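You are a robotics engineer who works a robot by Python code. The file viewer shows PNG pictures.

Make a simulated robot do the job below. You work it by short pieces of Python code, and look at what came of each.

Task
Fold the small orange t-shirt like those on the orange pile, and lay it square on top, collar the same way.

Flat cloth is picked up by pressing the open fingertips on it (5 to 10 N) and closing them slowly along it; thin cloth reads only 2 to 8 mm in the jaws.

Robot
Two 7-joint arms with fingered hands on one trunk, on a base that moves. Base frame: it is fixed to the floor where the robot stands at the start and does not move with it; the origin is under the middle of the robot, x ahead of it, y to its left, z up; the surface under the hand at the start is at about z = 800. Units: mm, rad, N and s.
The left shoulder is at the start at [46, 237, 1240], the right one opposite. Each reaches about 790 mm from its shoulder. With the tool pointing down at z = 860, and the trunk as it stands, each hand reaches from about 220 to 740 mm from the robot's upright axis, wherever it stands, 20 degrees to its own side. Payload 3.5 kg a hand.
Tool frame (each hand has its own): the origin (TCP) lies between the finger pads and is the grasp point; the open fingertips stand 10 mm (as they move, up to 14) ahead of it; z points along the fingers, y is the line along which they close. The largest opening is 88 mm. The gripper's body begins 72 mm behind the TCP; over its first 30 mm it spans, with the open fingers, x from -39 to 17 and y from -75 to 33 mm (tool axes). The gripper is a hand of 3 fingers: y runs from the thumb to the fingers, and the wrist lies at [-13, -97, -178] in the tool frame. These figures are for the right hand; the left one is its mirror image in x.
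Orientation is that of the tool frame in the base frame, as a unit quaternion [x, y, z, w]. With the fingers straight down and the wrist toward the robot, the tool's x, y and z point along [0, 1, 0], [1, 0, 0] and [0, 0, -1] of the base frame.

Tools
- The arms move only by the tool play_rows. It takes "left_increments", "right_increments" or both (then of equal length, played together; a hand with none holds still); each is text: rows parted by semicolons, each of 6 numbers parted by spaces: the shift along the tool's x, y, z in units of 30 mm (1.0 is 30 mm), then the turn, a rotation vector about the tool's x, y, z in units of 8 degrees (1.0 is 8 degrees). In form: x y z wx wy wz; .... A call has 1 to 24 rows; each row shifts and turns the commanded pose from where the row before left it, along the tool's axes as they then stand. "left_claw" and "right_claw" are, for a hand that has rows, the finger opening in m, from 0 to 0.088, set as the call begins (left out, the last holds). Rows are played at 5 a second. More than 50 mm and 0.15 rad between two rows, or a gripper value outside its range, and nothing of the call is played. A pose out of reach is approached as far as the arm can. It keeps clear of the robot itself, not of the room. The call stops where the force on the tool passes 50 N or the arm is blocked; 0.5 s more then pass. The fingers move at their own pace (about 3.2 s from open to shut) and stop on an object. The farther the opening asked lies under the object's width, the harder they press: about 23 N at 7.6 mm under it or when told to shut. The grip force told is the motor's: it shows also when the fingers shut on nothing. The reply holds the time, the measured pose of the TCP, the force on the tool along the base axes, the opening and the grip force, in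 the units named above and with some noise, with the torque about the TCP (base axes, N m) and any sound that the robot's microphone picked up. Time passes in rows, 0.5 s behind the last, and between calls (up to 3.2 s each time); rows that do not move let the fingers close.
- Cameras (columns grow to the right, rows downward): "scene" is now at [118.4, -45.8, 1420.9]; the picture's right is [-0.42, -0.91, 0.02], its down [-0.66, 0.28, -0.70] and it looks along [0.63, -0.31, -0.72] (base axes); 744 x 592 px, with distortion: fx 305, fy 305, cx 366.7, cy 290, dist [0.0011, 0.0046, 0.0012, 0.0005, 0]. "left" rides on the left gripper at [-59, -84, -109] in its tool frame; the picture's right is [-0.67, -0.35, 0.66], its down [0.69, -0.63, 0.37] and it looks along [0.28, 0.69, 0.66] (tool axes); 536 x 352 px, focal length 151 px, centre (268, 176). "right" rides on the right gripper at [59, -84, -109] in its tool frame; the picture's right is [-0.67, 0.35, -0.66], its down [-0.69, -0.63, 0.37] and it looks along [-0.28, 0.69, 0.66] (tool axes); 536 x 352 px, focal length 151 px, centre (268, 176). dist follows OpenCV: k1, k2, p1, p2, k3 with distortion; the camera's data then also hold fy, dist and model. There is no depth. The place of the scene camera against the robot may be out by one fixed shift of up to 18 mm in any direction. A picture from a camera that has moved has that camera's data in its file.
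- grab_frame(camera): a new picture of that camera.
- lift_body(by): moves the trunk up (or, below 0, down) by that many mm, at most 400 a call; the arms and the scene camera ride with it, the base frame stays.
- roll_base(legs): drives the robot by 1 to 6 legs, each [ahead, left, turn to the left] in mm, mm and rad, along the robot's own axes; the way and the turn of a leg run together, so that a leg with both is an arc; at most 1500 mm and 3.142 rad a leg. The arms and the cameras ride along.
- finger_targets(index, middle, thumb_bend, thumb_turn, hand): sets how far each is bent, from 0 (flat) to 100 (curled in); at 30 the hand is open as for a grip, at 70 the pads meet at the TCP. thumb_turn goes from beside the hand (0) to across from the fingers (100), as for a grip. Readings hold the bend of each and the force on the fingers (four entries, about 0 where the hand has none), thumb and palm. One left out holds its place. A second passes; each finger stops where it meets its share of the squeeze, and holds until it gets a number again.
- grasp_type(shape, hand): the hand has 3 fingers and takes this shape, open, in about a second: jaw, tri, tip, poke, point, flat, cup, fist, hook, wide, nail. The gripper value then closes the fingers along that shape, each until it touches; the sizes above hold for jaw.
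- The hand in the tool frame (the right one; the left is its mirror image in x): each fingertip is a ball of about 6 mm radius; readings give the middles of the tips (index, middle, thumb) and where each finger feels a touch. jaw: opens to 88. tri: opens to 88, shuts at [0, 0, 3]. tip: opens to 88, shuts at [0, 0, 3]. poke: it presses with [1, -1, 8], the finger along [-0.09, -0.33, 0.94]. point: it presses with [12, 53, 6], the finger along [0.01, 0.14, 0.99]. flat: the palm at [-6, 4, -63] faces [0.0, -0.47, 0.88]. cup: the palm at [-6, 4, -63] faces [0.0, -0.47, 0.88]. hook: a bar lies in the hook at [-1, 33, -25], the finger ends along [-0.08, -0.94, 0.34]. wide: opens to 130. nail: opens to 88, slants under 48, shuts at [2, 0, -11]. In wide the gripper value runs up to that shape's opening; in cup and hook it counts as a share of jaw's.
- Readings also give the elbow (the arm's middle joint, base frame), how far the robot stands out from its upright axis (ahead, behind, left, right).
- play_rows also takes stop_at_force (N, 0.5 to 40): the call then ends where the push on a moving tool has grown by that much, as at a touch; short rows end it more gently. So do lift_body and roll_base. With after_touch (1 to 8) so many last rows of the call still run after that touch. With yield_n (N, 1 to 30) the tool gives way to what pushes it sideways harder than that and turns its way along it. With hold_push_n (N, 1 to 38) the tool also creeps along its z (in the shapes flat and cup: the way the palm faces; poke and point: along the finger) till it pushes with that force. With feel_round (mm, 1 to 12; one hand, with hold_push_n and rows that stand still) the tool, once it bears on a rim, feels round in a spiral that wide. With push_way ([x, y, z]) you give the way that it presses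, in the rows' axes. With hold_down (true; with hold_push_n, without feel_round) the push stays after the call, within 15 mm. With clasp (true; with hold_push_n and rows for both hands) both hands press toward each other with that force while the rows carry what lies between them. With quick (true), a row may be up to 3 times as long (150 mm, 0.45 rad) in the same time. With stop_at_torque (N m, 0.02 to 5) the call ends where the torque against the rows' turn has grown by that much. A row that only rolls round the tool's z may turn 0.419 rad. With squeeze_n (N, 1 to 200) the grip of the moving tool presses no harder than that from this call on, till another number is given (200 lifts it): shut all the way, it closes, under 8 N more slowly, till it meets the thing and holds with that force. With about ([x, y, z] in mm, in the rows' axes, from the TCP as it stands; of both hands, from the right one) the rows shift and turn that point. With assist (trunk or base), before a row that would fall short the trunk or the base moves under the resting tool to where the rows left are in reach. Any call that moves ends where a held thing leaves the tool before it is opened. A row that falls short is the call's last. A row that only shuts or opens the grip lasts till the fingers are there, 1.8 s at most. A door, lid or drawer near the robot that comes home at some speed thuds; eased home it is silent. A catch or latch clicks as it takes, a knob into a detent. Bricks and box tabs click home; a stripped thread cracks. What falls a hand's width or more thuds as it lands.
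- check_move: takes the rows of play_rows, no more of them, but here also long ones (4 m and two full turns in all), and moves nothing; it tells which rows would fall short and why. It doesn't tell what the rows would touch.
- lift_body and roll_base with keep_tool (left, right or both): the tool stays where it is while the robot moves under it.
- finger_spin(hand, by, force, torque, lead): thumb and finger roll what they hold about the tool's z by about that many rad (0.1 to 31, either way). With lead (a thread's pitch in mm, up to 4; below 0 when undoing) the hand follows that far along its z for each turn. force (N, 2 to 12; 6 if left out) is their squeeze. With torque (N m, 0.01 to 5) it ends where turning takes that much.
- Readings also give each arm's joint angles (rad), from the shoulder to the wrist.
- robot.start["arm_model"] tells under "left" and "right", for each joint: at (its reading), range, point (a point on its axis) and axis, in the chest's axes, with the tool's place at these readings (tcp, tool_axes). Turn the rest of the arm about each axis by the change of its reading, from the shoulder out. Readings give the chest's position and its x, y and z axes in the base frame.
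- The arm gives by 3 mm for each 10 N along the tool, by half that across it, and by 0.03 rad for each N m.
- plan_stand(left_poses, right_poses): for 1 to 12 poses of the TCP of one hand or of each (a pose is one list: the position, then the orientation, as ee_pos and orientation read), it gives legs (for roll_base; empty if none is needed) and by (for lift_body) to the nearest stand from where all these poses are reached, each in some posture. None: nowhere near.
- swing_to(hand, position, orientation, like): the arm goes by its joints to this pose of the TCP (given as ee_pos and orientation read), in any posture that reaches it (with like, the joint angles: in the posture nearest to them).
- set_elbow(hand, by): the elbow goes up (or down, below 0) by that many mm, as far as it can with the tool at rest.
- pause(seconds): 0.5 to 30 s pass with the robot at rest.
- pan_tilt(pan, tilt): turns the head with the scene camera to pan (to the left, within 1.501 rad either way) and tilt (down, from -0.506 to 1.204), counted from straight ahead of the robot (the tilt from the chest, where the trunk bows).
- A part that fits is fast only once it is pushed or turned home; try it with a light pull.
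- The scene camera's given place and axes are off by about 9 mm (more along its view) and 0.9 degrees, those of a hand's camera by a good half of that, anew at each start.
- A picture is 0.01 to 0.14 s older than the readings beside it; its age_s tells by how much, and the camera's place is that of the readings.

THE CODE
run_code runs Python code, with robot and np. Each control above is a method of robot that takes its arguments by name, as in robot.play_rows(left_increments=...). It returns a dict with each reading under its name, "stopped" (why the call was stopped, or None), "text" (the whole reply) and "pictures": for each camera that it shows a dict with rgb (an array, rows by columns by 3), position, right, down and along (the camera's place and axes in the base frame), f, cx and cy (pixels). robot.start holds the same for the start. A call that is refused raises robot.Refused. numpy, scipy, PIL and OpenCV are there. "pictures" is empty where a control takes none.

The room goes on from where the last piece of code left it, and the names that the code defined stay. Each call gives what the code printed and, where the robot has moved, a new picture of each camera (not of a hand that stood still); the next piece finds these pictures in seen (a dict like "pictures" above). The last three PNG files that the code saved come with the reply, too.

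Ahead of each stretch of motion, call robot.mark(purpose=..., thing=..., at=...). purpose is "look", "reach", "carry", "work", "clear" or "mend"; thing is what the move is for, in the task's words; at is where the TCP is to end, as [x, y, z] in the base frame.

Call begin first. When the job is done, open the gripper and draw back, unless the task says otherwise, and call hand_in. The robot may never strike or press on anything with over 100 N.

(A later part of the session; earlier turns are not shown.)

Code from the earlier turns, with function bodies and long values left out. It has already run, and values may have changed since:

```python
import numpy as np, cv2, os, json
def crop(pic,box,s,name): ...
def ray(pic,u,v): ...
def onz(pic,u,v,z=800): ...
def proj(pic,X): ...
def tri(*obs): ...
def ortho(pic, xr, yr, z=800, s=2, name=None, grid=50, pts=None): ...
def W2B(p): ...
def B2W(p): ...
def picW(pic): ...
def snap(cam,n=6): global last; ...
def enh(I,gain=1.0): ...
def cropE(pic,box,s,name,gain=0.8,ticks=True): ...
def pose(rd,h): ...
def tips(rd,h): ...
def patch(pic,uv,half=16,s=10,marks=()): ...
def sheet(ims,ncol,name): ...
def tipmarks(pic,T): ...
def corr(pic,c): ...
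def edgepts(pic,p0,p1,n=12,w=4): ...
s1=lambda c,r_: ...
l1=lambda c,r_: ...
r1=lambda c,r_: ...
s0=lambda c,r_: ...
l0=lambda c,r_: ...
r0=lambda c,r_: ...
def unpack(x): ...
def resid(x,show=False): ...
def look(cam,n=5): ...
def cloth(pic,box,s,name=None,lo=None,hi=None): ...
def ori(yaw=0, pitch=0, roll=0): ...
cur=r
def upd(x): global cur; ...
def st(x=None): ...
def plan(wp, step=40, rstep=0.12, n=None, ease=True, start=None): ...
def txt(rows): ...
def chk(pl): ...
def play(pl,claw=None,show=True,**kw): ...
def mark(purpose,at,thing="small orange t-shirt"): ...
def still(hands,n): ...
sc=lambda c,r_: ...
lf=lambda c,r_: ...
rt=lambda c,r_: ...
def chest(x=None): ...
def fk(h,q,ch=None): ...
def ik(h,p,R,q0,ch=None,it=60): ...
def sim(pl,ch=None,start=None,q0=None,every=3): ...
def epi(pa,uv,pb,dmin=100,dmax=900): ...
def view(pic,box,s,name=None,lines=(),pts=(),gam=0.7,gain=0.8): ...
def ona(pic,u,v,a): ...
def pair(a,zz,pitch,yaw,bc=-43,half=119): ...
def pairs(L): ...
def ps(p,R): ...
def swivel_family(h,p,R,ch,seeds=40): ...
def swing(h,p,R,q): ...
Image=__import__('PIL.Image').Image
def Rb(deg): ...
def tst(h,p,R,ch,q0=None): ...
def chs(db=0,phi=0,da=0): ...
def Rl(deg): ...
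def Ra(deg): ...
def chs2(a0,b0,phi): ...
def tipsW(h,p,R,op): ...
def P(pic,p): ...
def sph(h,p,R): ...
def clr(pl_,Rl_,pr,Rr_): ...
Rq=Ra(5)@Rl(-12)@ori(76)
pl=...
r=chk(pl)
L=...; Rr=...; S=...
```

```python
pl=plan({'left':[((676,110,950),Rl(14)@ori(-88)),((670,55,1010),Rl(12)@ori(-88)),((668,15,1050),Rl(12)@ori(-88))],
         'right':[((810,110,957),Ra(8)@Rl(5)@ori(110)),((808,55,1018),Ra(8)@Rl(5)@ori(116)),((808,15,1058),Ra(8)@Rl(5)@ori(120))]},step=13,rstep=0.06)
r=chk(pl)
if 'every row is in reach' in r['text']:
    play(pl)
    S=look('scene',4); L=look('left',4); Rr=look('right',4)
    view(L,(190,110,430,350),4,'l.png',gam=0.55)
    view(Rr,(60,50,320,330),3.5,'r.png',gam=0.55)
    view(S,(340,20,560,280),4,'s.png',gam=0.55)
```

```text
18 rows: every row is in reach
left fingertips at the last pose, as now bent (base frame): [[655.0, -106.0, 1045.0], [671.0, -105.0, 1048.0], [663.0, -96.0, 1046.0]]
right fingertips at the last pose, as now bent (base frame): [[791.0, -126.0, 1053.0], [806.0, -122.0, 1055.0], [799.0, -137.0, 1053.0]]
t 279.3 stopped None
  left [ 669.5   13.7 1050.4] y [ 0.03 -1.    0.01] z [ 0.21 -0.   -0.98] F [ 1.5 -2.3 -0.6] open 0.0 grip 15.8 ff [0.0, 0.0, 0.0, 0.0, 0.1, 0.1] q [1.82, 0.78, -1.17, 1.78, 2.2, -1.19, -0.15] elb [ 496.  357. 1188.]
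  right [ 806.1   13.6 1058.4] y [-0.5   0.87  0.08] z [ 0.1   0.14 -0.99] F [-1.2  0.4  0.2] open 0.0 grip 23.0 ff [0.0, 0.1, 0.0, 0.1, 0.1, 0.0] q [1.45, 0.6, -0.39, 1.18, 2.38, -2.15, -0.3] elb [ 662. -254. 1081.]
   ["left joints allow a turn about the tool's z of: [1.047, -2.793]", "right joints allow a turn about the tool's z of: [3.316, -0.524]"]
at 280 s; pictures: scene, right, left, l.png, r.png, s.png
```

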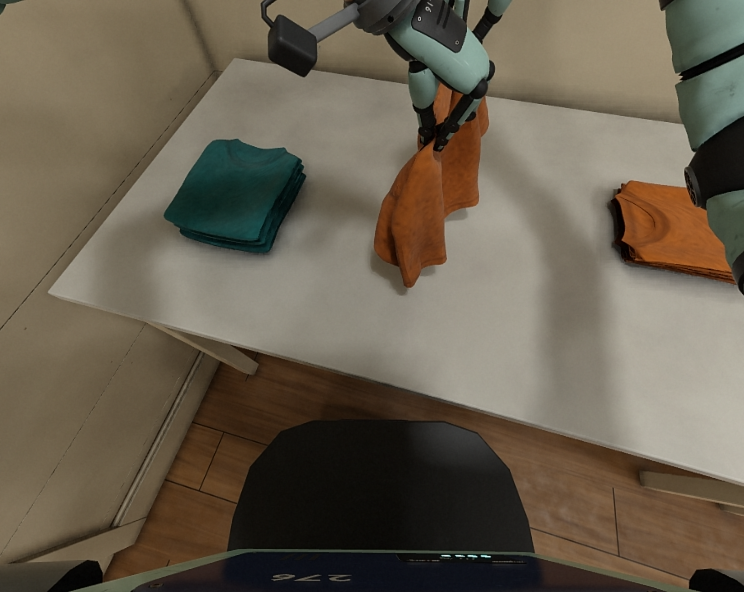

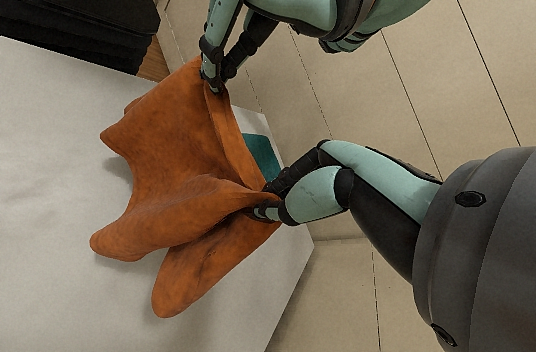

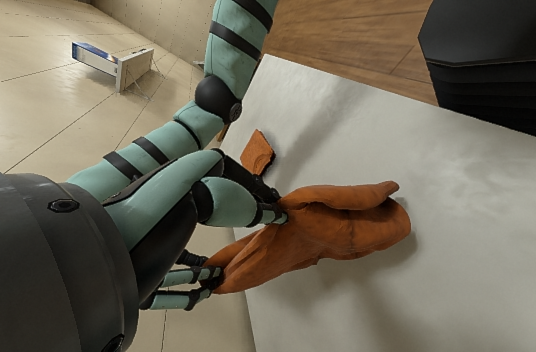

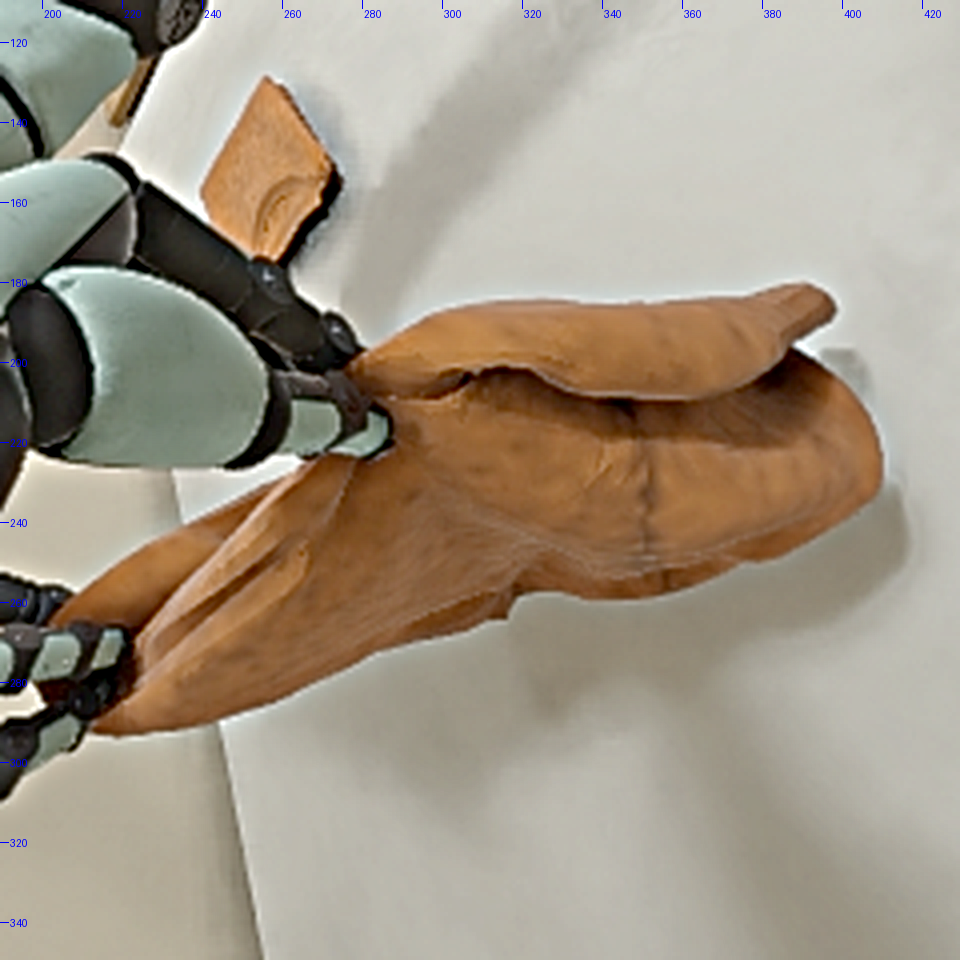

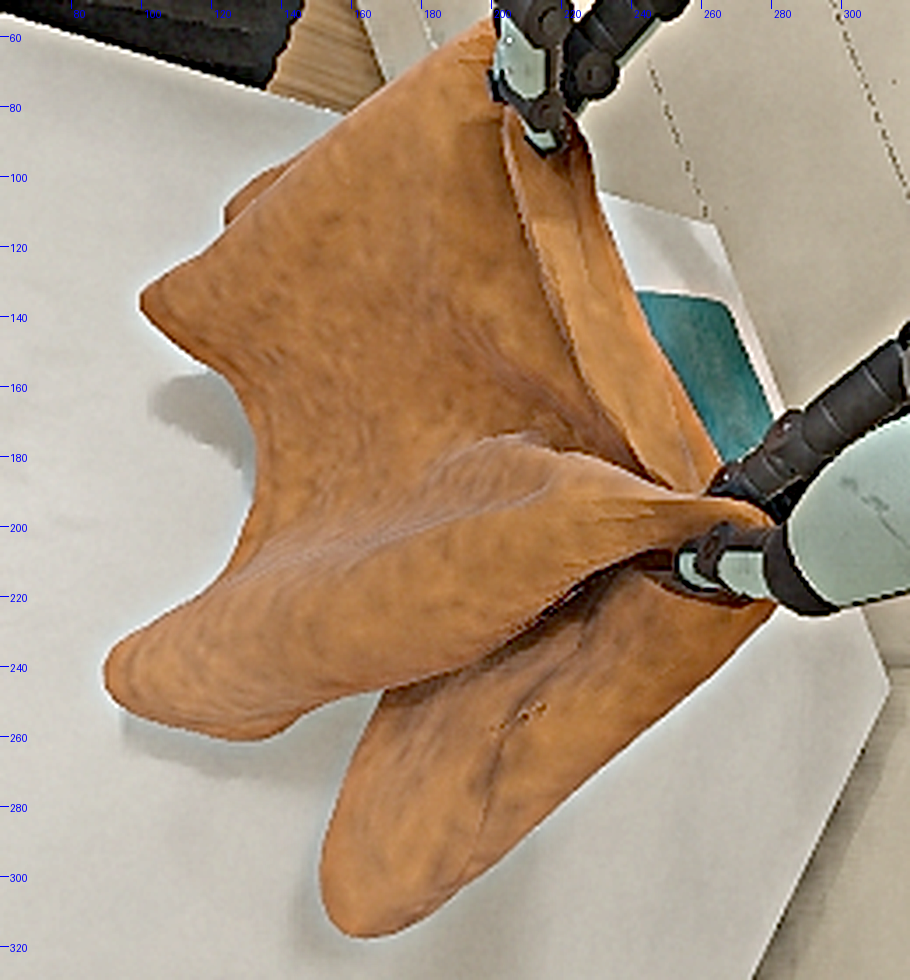

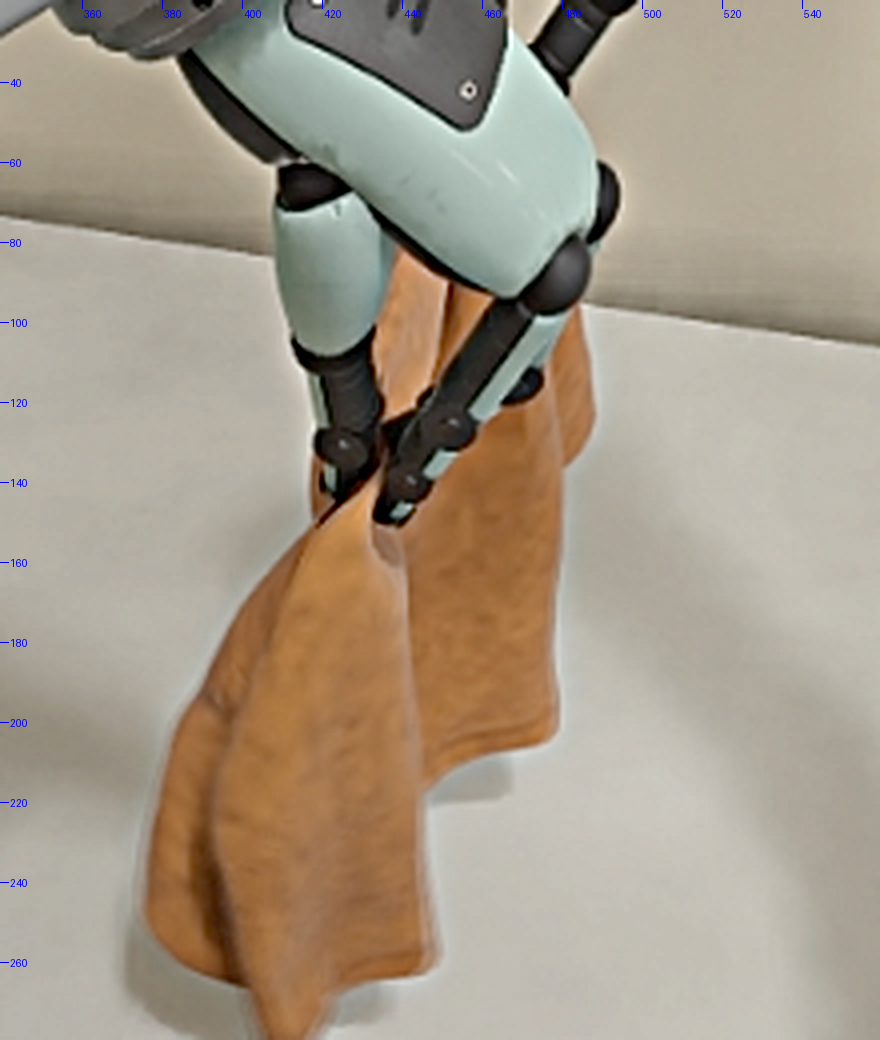

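```python
print('hem near',tri((S,409,287),(L,398,187)), tri((S,409,287),(Rr,128,108)))
print('hem bend near',tri((S,446,262),(Rr,100,136)))
print('hem far',tri((S,478,204),(Rr,90,243)))
print('far sh',tri((Rr,165,317),(L,315,263)))
print('near sh',tri((S,380,256),(L,408,232)))
print('hem mid',tri((S,446,214),(Rr,132,180)))
view(S,(350,130,510,300),6,'s.png',gam=0.55)
```

```text
hem near (array([599.3,   3.9, 837.3]), [1.0, 1.0]) (array([590. ,   5.2, 857.9]), [1.9, 1.9])
hem bend near (array([644.6, -40.2, 861.1]), [2.6, 2.6])
hem far (array([782.5, -77.5, 849.4]), [2.9, 2.9])
far sh (array([981.6,  -3.6, 650.8]), [27.9, 27.9])
near sh (array([636.7,  59.9, 847.1]), [0.9, 0.9])
hem mid (array([720. , -26. , 879.5]), [1.2, 1.2])
at 280 s; pictures: s.png
```

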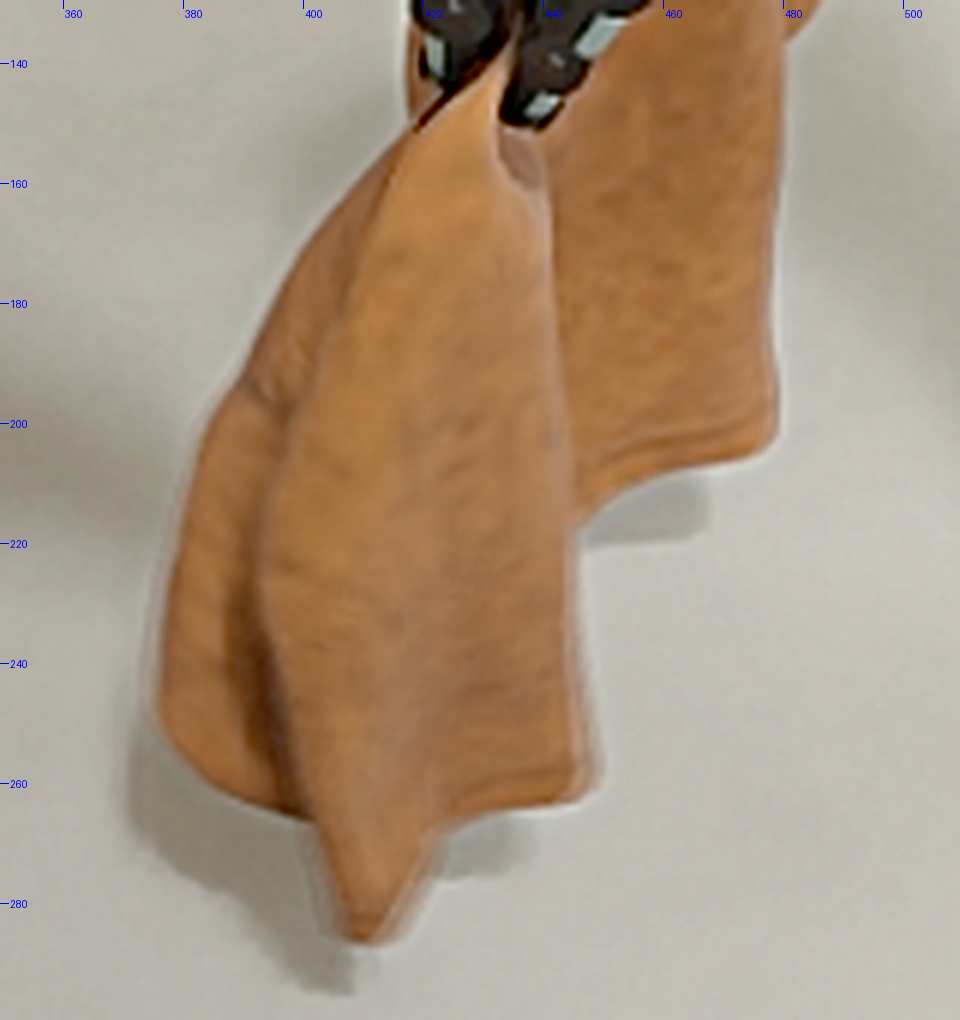

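```python
mark('mend',(700,-60,835))
def pairL(a,b,z,lean=12,ta=0,yaw=-88): return ((a,b,z),Ra(ta)@Rl(lean)@ori(yaw))
def pairR(a,b,z,lean=8,ta=8,yaw=116): return ((a,b,z),Ra(ta)@Rl(lean)@ori(yaw))
pl1=plan({'left':[pairL(668,80,1050),pairL(666,150,1042)],
          'right':[pairR(802,80,1058,9,12,118),pairR(800,150,1050,14,16,116)]},step=18,rstep=0.06)
r=chk(pl1)
ok='every row is in reach' in r['text']
print(ok)
if ok:
    play(pl1,show=False)
    pl2=plan({'left':[pairL(652,128,1008),pairL(638,75,980),pairL(636,15,935),pairL(636,-40,880),pairL(636,-70,842,12,8)],
              'right':[pairR(786,128,1016,12,16,116),pairR(772,75,988,8,16,116),pairR(770,15,943,4,16,116),pairR(770,-40,888,0,16,116),pairR(770,-70,850,-5,16,116)]},step=15,rstep=0.06)
    r=chk(pl2)
    if 'every row is in reach' in r['text']:
        play(pl2)
        S=look('scene',4); L=look('left',4); Rr=look('right',4)
        view(S,(310,140,540,320),4,'s.png',gam=0.55)
        view(Rr,(120,20,400,300),3.5,'r.png',gam=0.55)
        view(L,(170,130,400,352),4,'l.png',gam=0.55)
```

```text
9 rows: every row is in reach
left fingertips at the last pose, as now bent (base frame): [[675.0, 29.0, 1037.0], [691.0, 29.0, 1040.0], [683.0, 39.0, 1038.0]]
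right fingertips at the last pose, as now bent (base frame): [[810.0, 10.0, 1044.0], [825.0, 12.0, 1049.0], [817.0, -2.0, 1044.0]]
True
22 rows: every row is in reach
left fingertips at the last pose, as now bent (base frame): [[609.0, -184.0, 836.0], [625.0, -183.0, 840.0], [616.0, -174.0, 839.0]]
right fingertips at the last pose, as now bent (base frame): [[740.0, -203.0, 846.0], [755.0, -199.0, 846.0], [748.0, -214.0, 843.0]]
t 288.3 stopped None
  left [637.  -70.8 842.5] y [ 0.03 -0.99 -0.13] z [ 0.21  0.14 -0.97] F [ 1.9 -1.9 -0.9] open 0.0 grip 15.6 ff [0.0, 0.0, 0.0, 0.0, 0.0, 0.0] q [1.61, 0.4, -1.44, 1.74, 1.55, -1.03, 0.14] elb [ 535.  275. 1082.]
  right [770.5 -70.2 849.2] y [-0.43  0.85  0.29] z [-0.08  0.28 -0.96] F [-1.6 -0.1  0.3] open 0.0 grip 23.9 ff [0.0, 0.1, 0.1, 0.0, 0.1, 0.0] q [0.84, 0.61, -0.23, 1.35, 2.29, -1.99, -0.64] elb [ 589. -332.  931.]
   ["left joints allow a turn about the tool's z of: [1.745, -1.92]", "right joints allow a turn about the tool's z of: [2.618, -1.047]"]
at 289 s; pictures: scene, right, left, s.png, r.png, l.png
```

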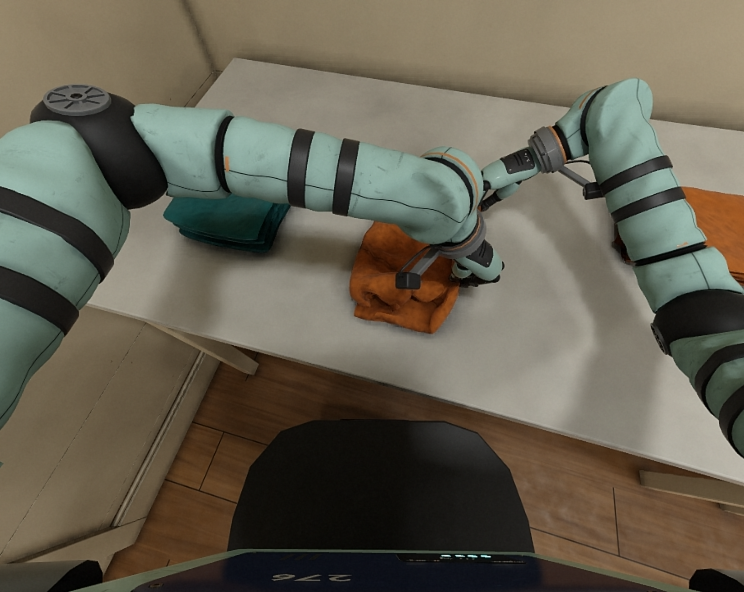

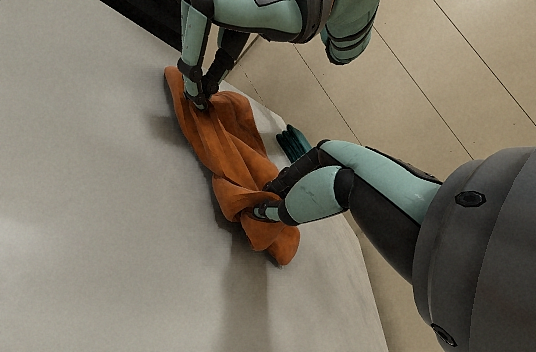

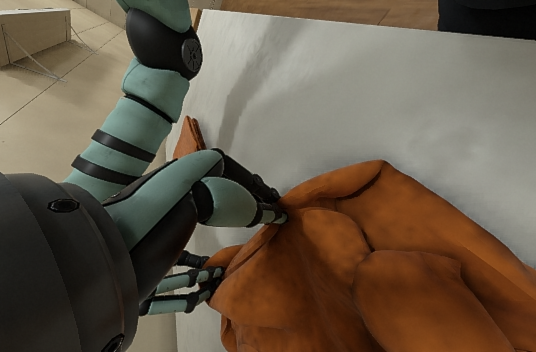

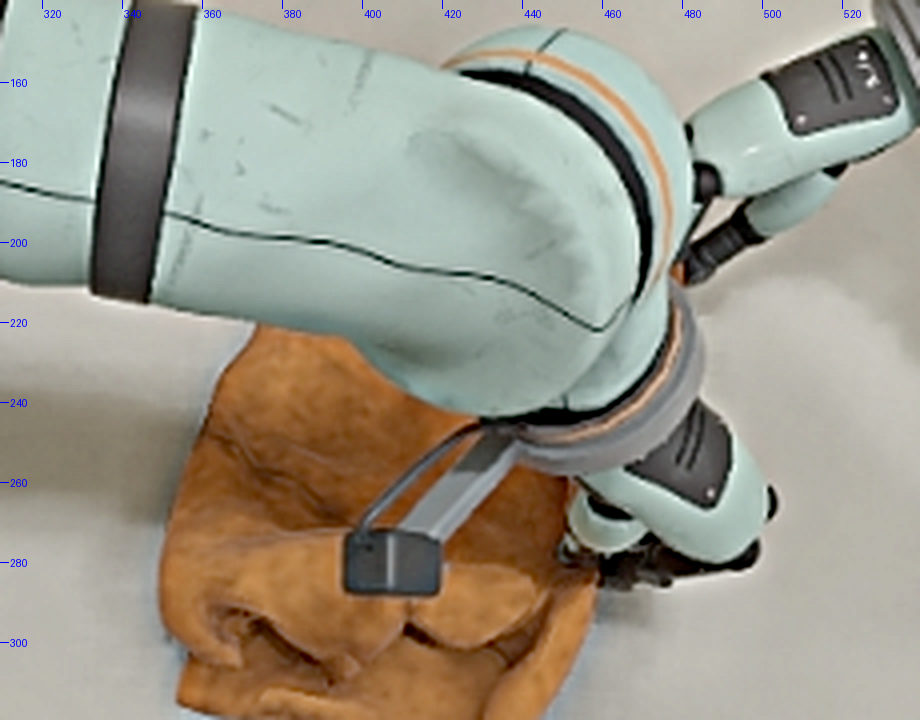

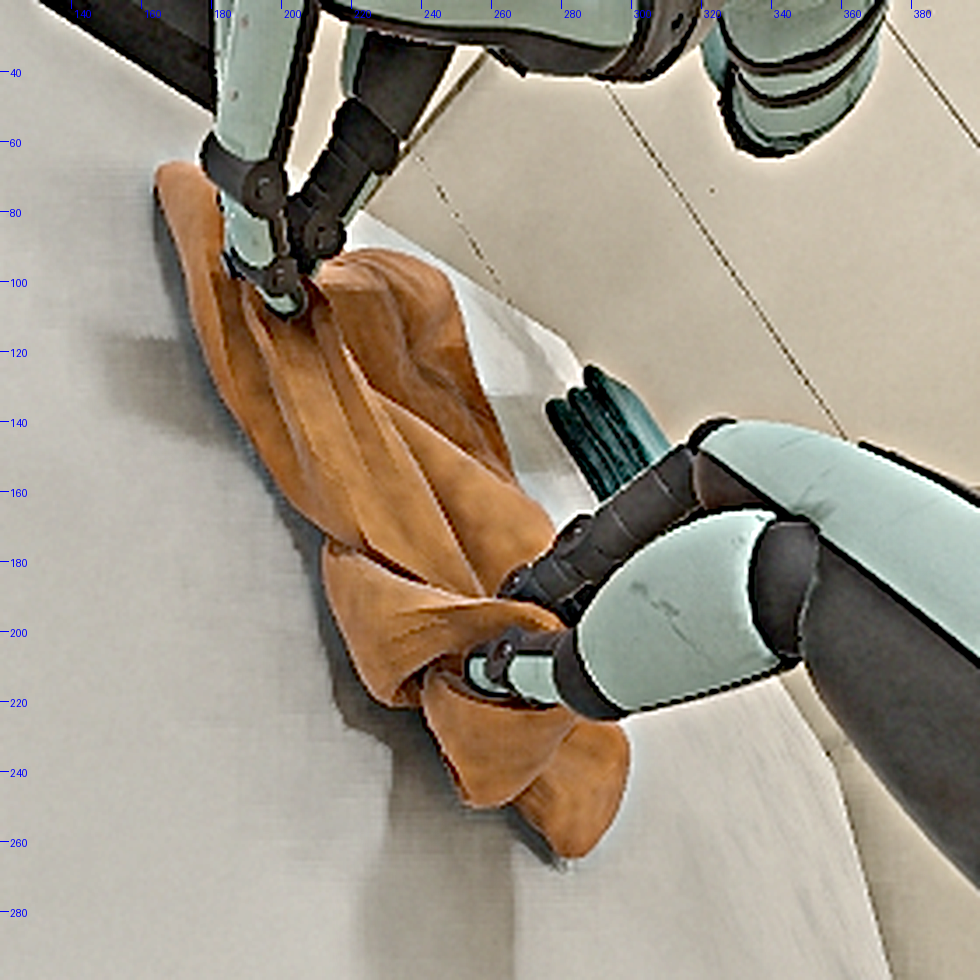

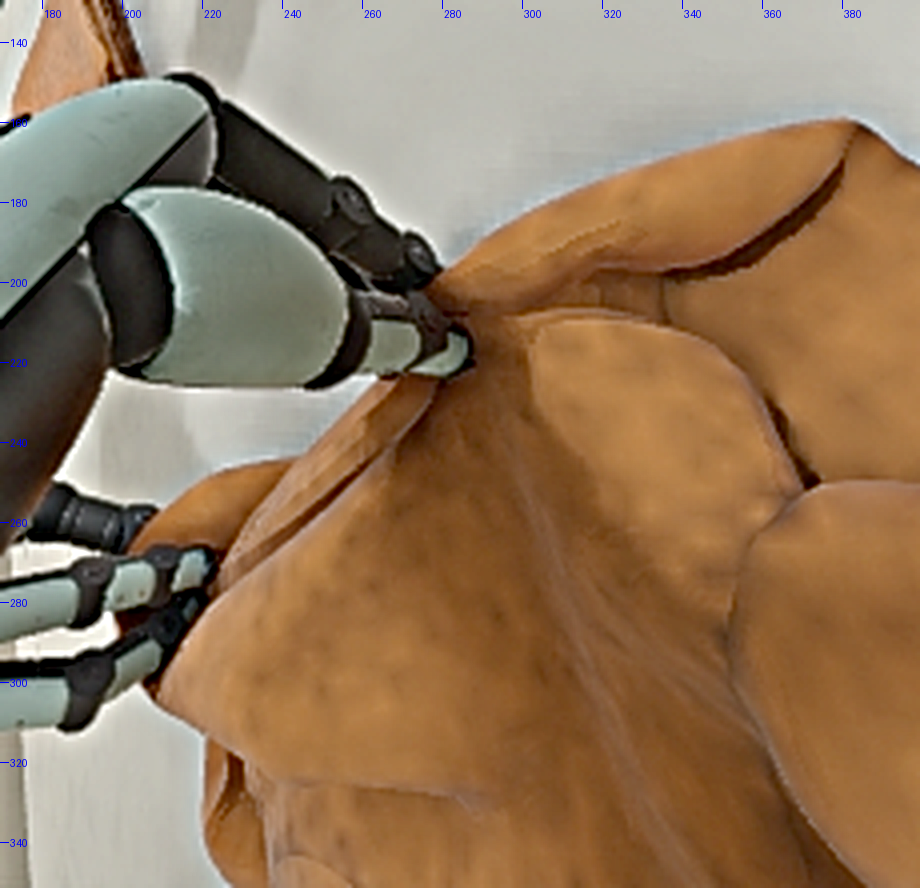

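```python
mark('clear',(620,220,980))
pl=plan({'left':[pairL(637,-72,836,12,8)],'right':[pairR(770,-72,840,-5,16,116)]},n=5)
play(pl,claw={'left':32,'right':32},show=False)
pl=plan({'left':[pairL(634,-72,880,12,6),pairL(625,20,950,8,0,-75),pairL(610,220,985,0,0,-50)],
         'right':[pairR(772,-76,885,-3,14,114),pairR(775,-120,950,4,8,90),pairR(775,-200,985,4,4,60)]},step=26,rstep=0.1)
r=chk(pl)
if 'every row is in reach' in r['text']:
    play(pl)
    S=look('scene',8); L=look('left',6); Rr=look('right',6)
    view(S,(325,170,505,350),5.5,'s.png',gam=0.55)
    ortho(S,(500,900),(-150,230),812,2.6,'o.png',50)
    ortho(Rr,(500,900),(-150,230),812,2.6,'o2.png',50)
```

```text
16 rows: every row is in reach
left fingertips at the last pose, as now bent (base frame): [[644.0, 88.0, 981.0], [657.0, 95.0, 981.0], [626.0, 129.0, 982.0]]
right fingertips at the last pose, as now bent (base frame): [[736.0, -313.0, 983.0], [747.0, -322.0, 984.0], [711.0, -350.0, 981.0]]
t 293.9 stopped None
  left [608.1 221.5 983.8] y [ 0.64 -0.76  0.01] z [ 0. -0. -1.] F [-0.9 -1.  -0.4] open 33.0 grip 0.0 ff [0.1, 0.1, 0.0, 0.0, 0.0, 0.0] q [1.51, 1.46, -1.17, 2.16, 2.07, -1.01, 0.16] elb [ 330.  487. 1174.]
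  right [ 773.3 -199.2  985.1] y [0.5  0.86 0.09] z [ 0.07  0.06 -1.  ] F [ 0.9 -0.1  1.4] open 32.3 grip 0.1 ff [0.0, 0.0, 0.0, 0.0, 0.0, 0.0] q [0.64, 1.11, 0.02, 1.98, 1.95, -1.7, 0.37] elb [ 544. -470. 1005.]
   ["left joints allow a turn about the tool's z of: [1.222, -2.793]", "right joints allow a turn about the tool's z of: [1.745, -1.222]"]
at 294 s; pictures: scene, right, left, s.png, o.png, o2.png
```

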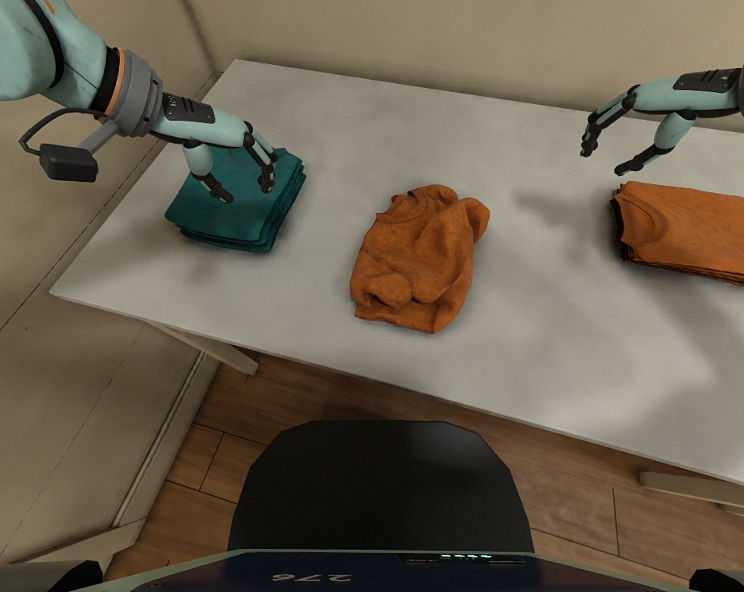

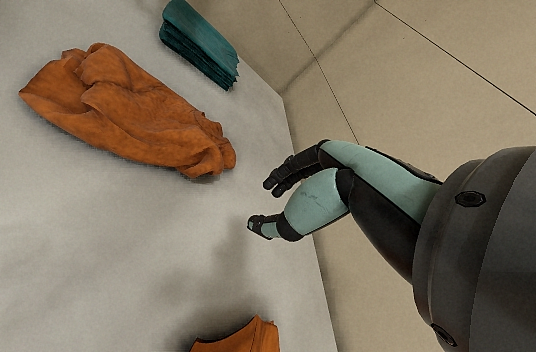

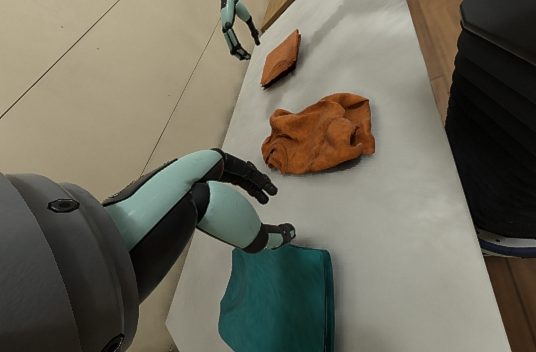

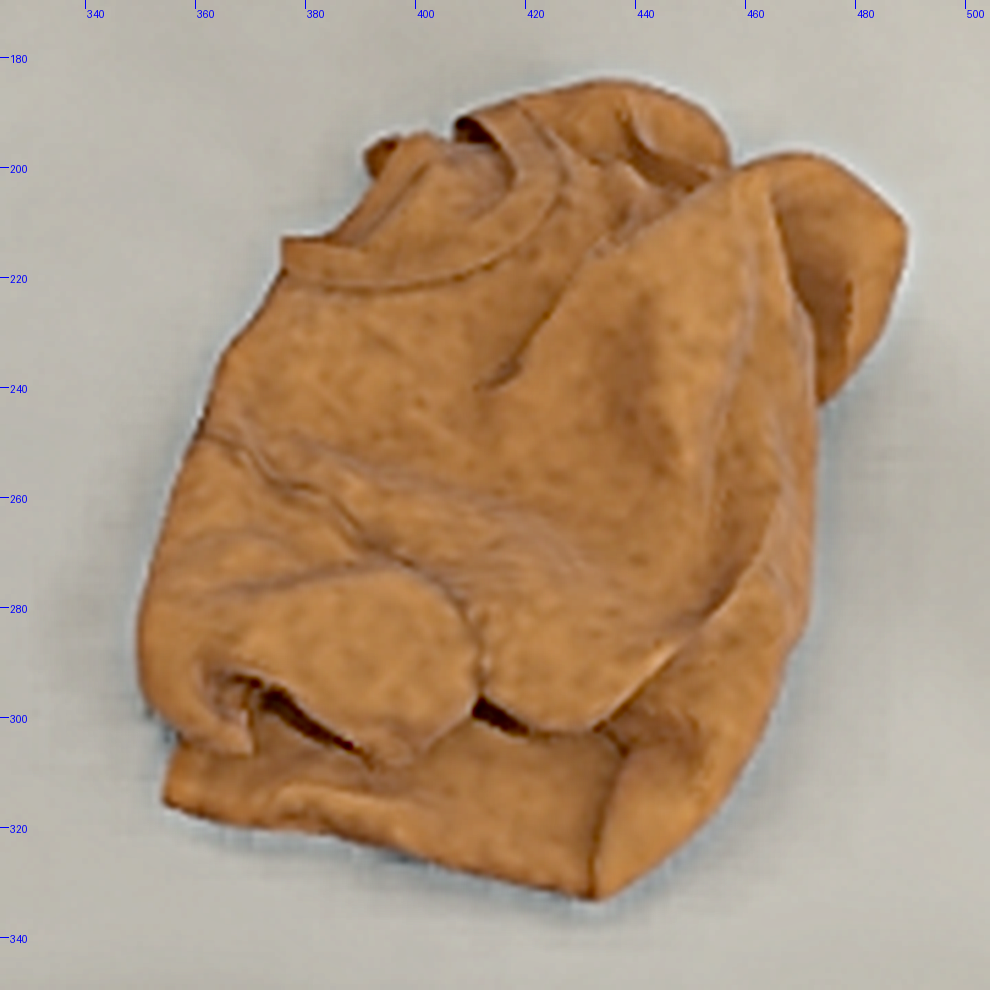

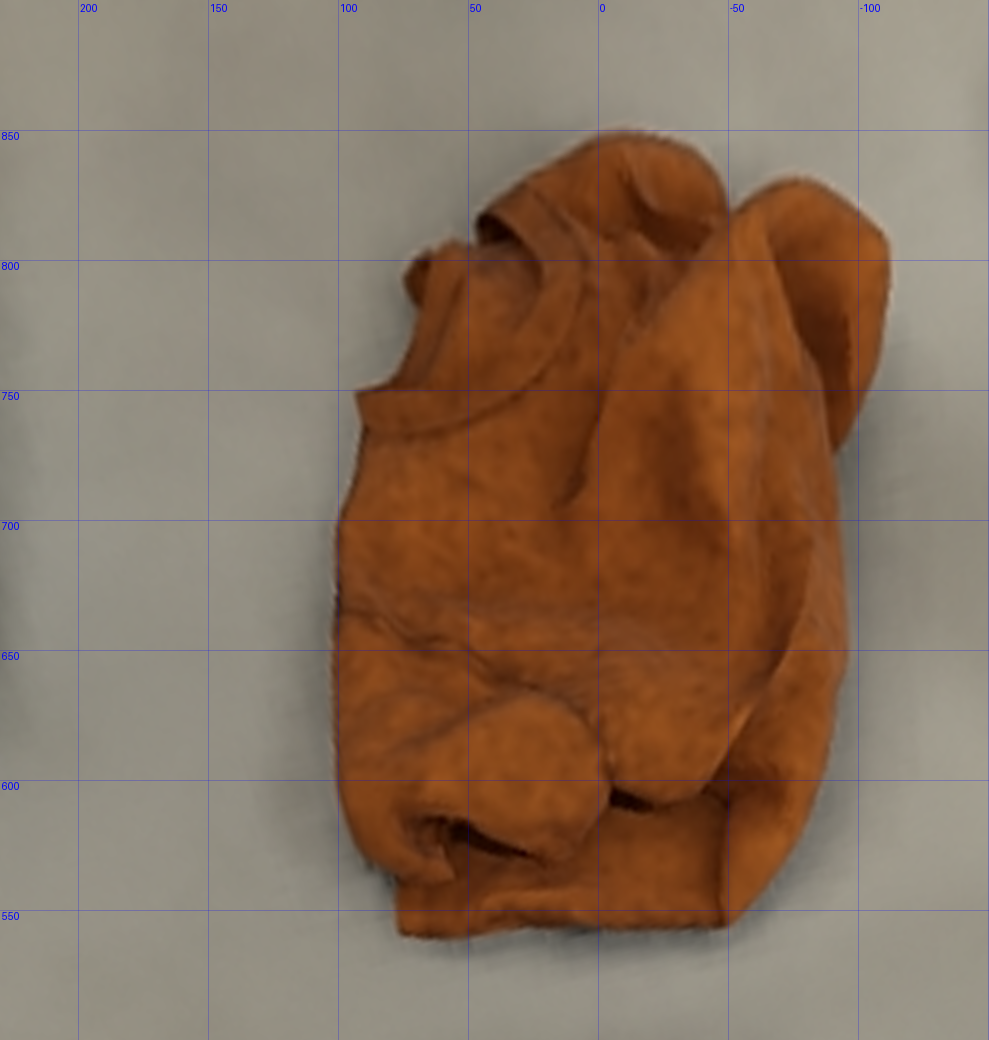

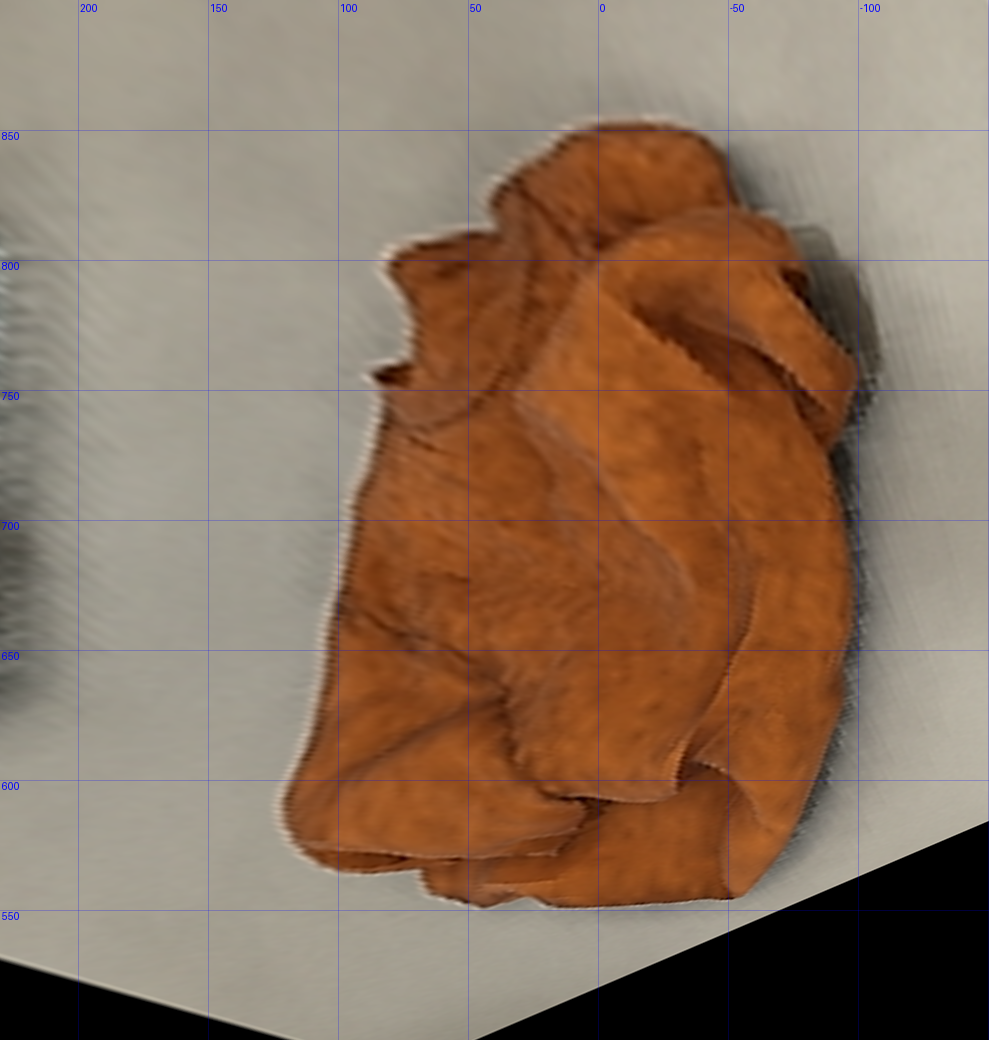

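```python
view(L,(250,80,390,190),7,'l.png',gam=0.55)
view(Rr,(10,30,250,195),4,'r.png',gam=0.55)
print('near neck',tri((S,376,213),(L,279,170)))
print('seam top',tri((S,362,248),(L,319,171)))
print('cuff top',tri((S,370,306),(L,360,150)))
print('hem near',tri((S,354,315),(L,375,153),(Rr,63,52)))
print('hem far',tri((S,392,197),(L,266,162)))
print('far neck',tri((S,408,192),(L,263,148)))
print('far sh',tri((S,440,184),(Rr,236,160)))
```

```text
near neck (array([745.4,  91.8, 823.3]), [4.7, 4.7])
seam top (array([659.3,  99.2, 808.6]), [8.2, 8.2])
cuff top (array([574.8,  58.5, 786.1]), [1.2, 1.2])
hem near (array([547. ,  74.4, 789.8]), [6.0, 4.1, 8.1])
hem far (array([777.4,  70.4, 840.3]), [6.8, 6.8])
far neck (array([772.2,  42.5, 865.2]), [6.5, 6.5])
far sh (array([857.4, -11.6, 806.2]), [0.7, 0.7])
at 294 s; pictures: l.png, r.png
```

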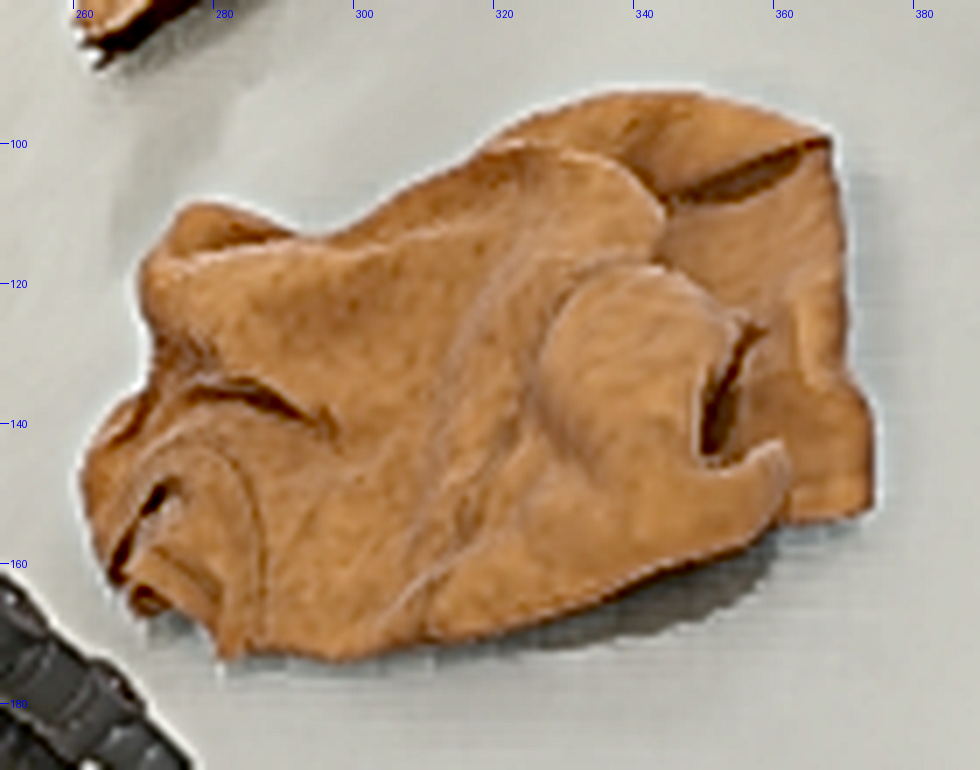

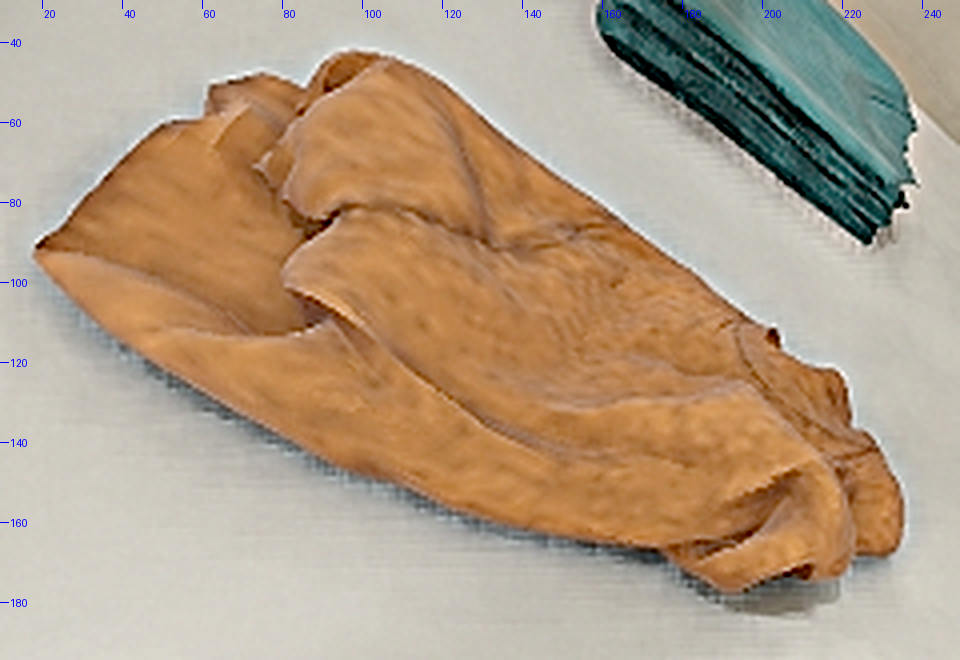

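```python
from PIL import ImageDraw
def viewp(pic,box,s,name,P3=(),gam=0.6):
    im=view(pic,box,s,None,gam=gam)
    if not hasattr(im,'size') or isinstance(im,np.ndarray): im=Image.fromarray(np.asarray(im).astype(np.uint8))
    d=ImageDraw.Draw(im)
    for X in P3:
        u,v=proj(pic,np.array(X,float))[:2]; x=(u-box[0]+0.5)*s; y=(v-box[1]+0.5)*s
        d.ellipse([x-4,y-4,x+4,y+4],outline=(255,0,0),width=2)
    if name: im.save(name)
    return im
T=list(tips(cur,'left'))+list(tips(cur,'right'))
a=viewp(S,(200,150,300,220),5,None,T); b=viewp(S,(570,120,670,190),5,None,T)
c=viewp(L,(210,10,280,80),6,None,T); d=viewp(L,(240,170,310,250),5,None,T); e=viewp(Rr,(235,170,305,250),5,None,T)
W_=Image.new('RGB',(1200,780)); W_.paste(a,(0,0)); W_.paste(b,(510,0)); W_.paste(c,(0,355)); W_.paste(d,(430,355)); W_.paste(e,(790,355)); W_.save('cal.png')
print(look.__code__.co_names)
```

```text
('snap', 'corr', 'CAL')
at 294 s; pictures: cal.png
```

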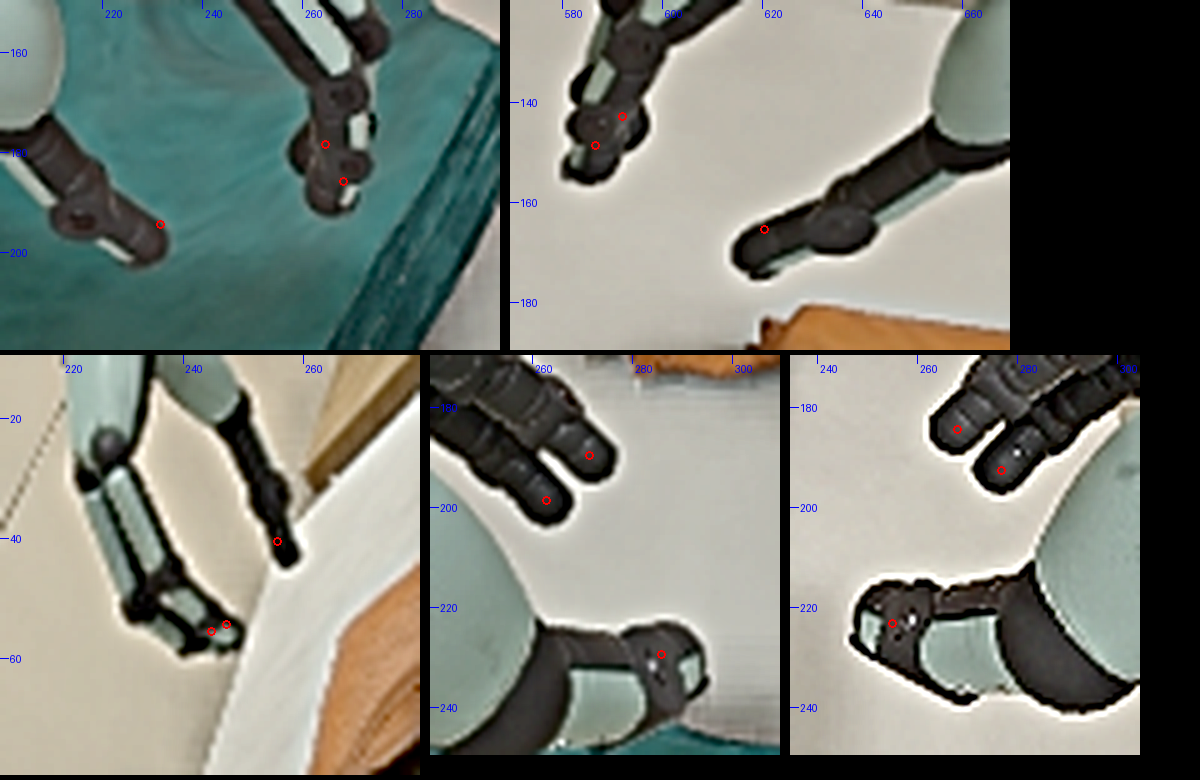

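```python
mark('mend',(652,101,815))
pl=plan({'left':[((640,140,905),ori(-75)),((652,102,850),ori(-88))],
         'right':[((820,-70,925),ori(45,3,0)),((843,-3,860),ori(35))]},step=22,rstep=0.1)
r=chk(pl)
if 'every row is in reach' in r['text']:
    play(pl,claw={'left':28,'right':28})
    S=look('scene',6); L=look('left',6); Rr=look('right',6)
    ortho(L,(570,770),(10,190),808,4.5,'l.png',20)
    ortho(Rr,(740,920),(-100,100),812,4.5,'r.png',20)
    view(Rr,(120,120,320,320),5,'r2.png',gam=0.55)
```

```text
13 rows: every row is in reach
left fingertips at the last pose, as now bent (base frame): [[652.0, -37.0, 847.0], [666.0, -39.0, 847.0], [663.0, 7.0, 848.0]]
right fingertips at the last pose, as now bent (base frame): [[847.0, -138.0, 857.0], [853.0, -151.0, 858.0], [809.0, -162.0, 859.0]]
t 297.0 stopped None
  left [651.7 101.4 850.3] y [ 0.03 -1.    0.  ] z [-0.01 -0.   -1.  ] F [ 0.6 -0.7  0.3] open 28.6 grip 0.0 ff [0.1, 0.1, 0.2, 0.0, 0.1, 0.0] q [1.37, 0.84, -1.24, 1.73, 2.14, -1.14, -0.48] elb [ 462.  404. 1065.]
  right [843.6  -1.8 861. ] y [0.82 0.57 0.01] z [ 0.    0.01 -1.  ] F [1.7 1.2 1. ] open 28.6 grip 0.0 ff [0.1, 0.0, 0.0, 0.0, 0.0, 0.1] q [1.0, 0.57, -0.54, 1.58, 1.13, -1.61, 0.91] elb [ 613. -296.  953.]
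   ["left joints allow a turn about the tool's z of: [2.094, -2.269]", "right joints allow a turn about the tool's z of: [2.094, -1.571]"]
at 297 s; pictures: scene, right, left, l.png, r.png, r2.png
```

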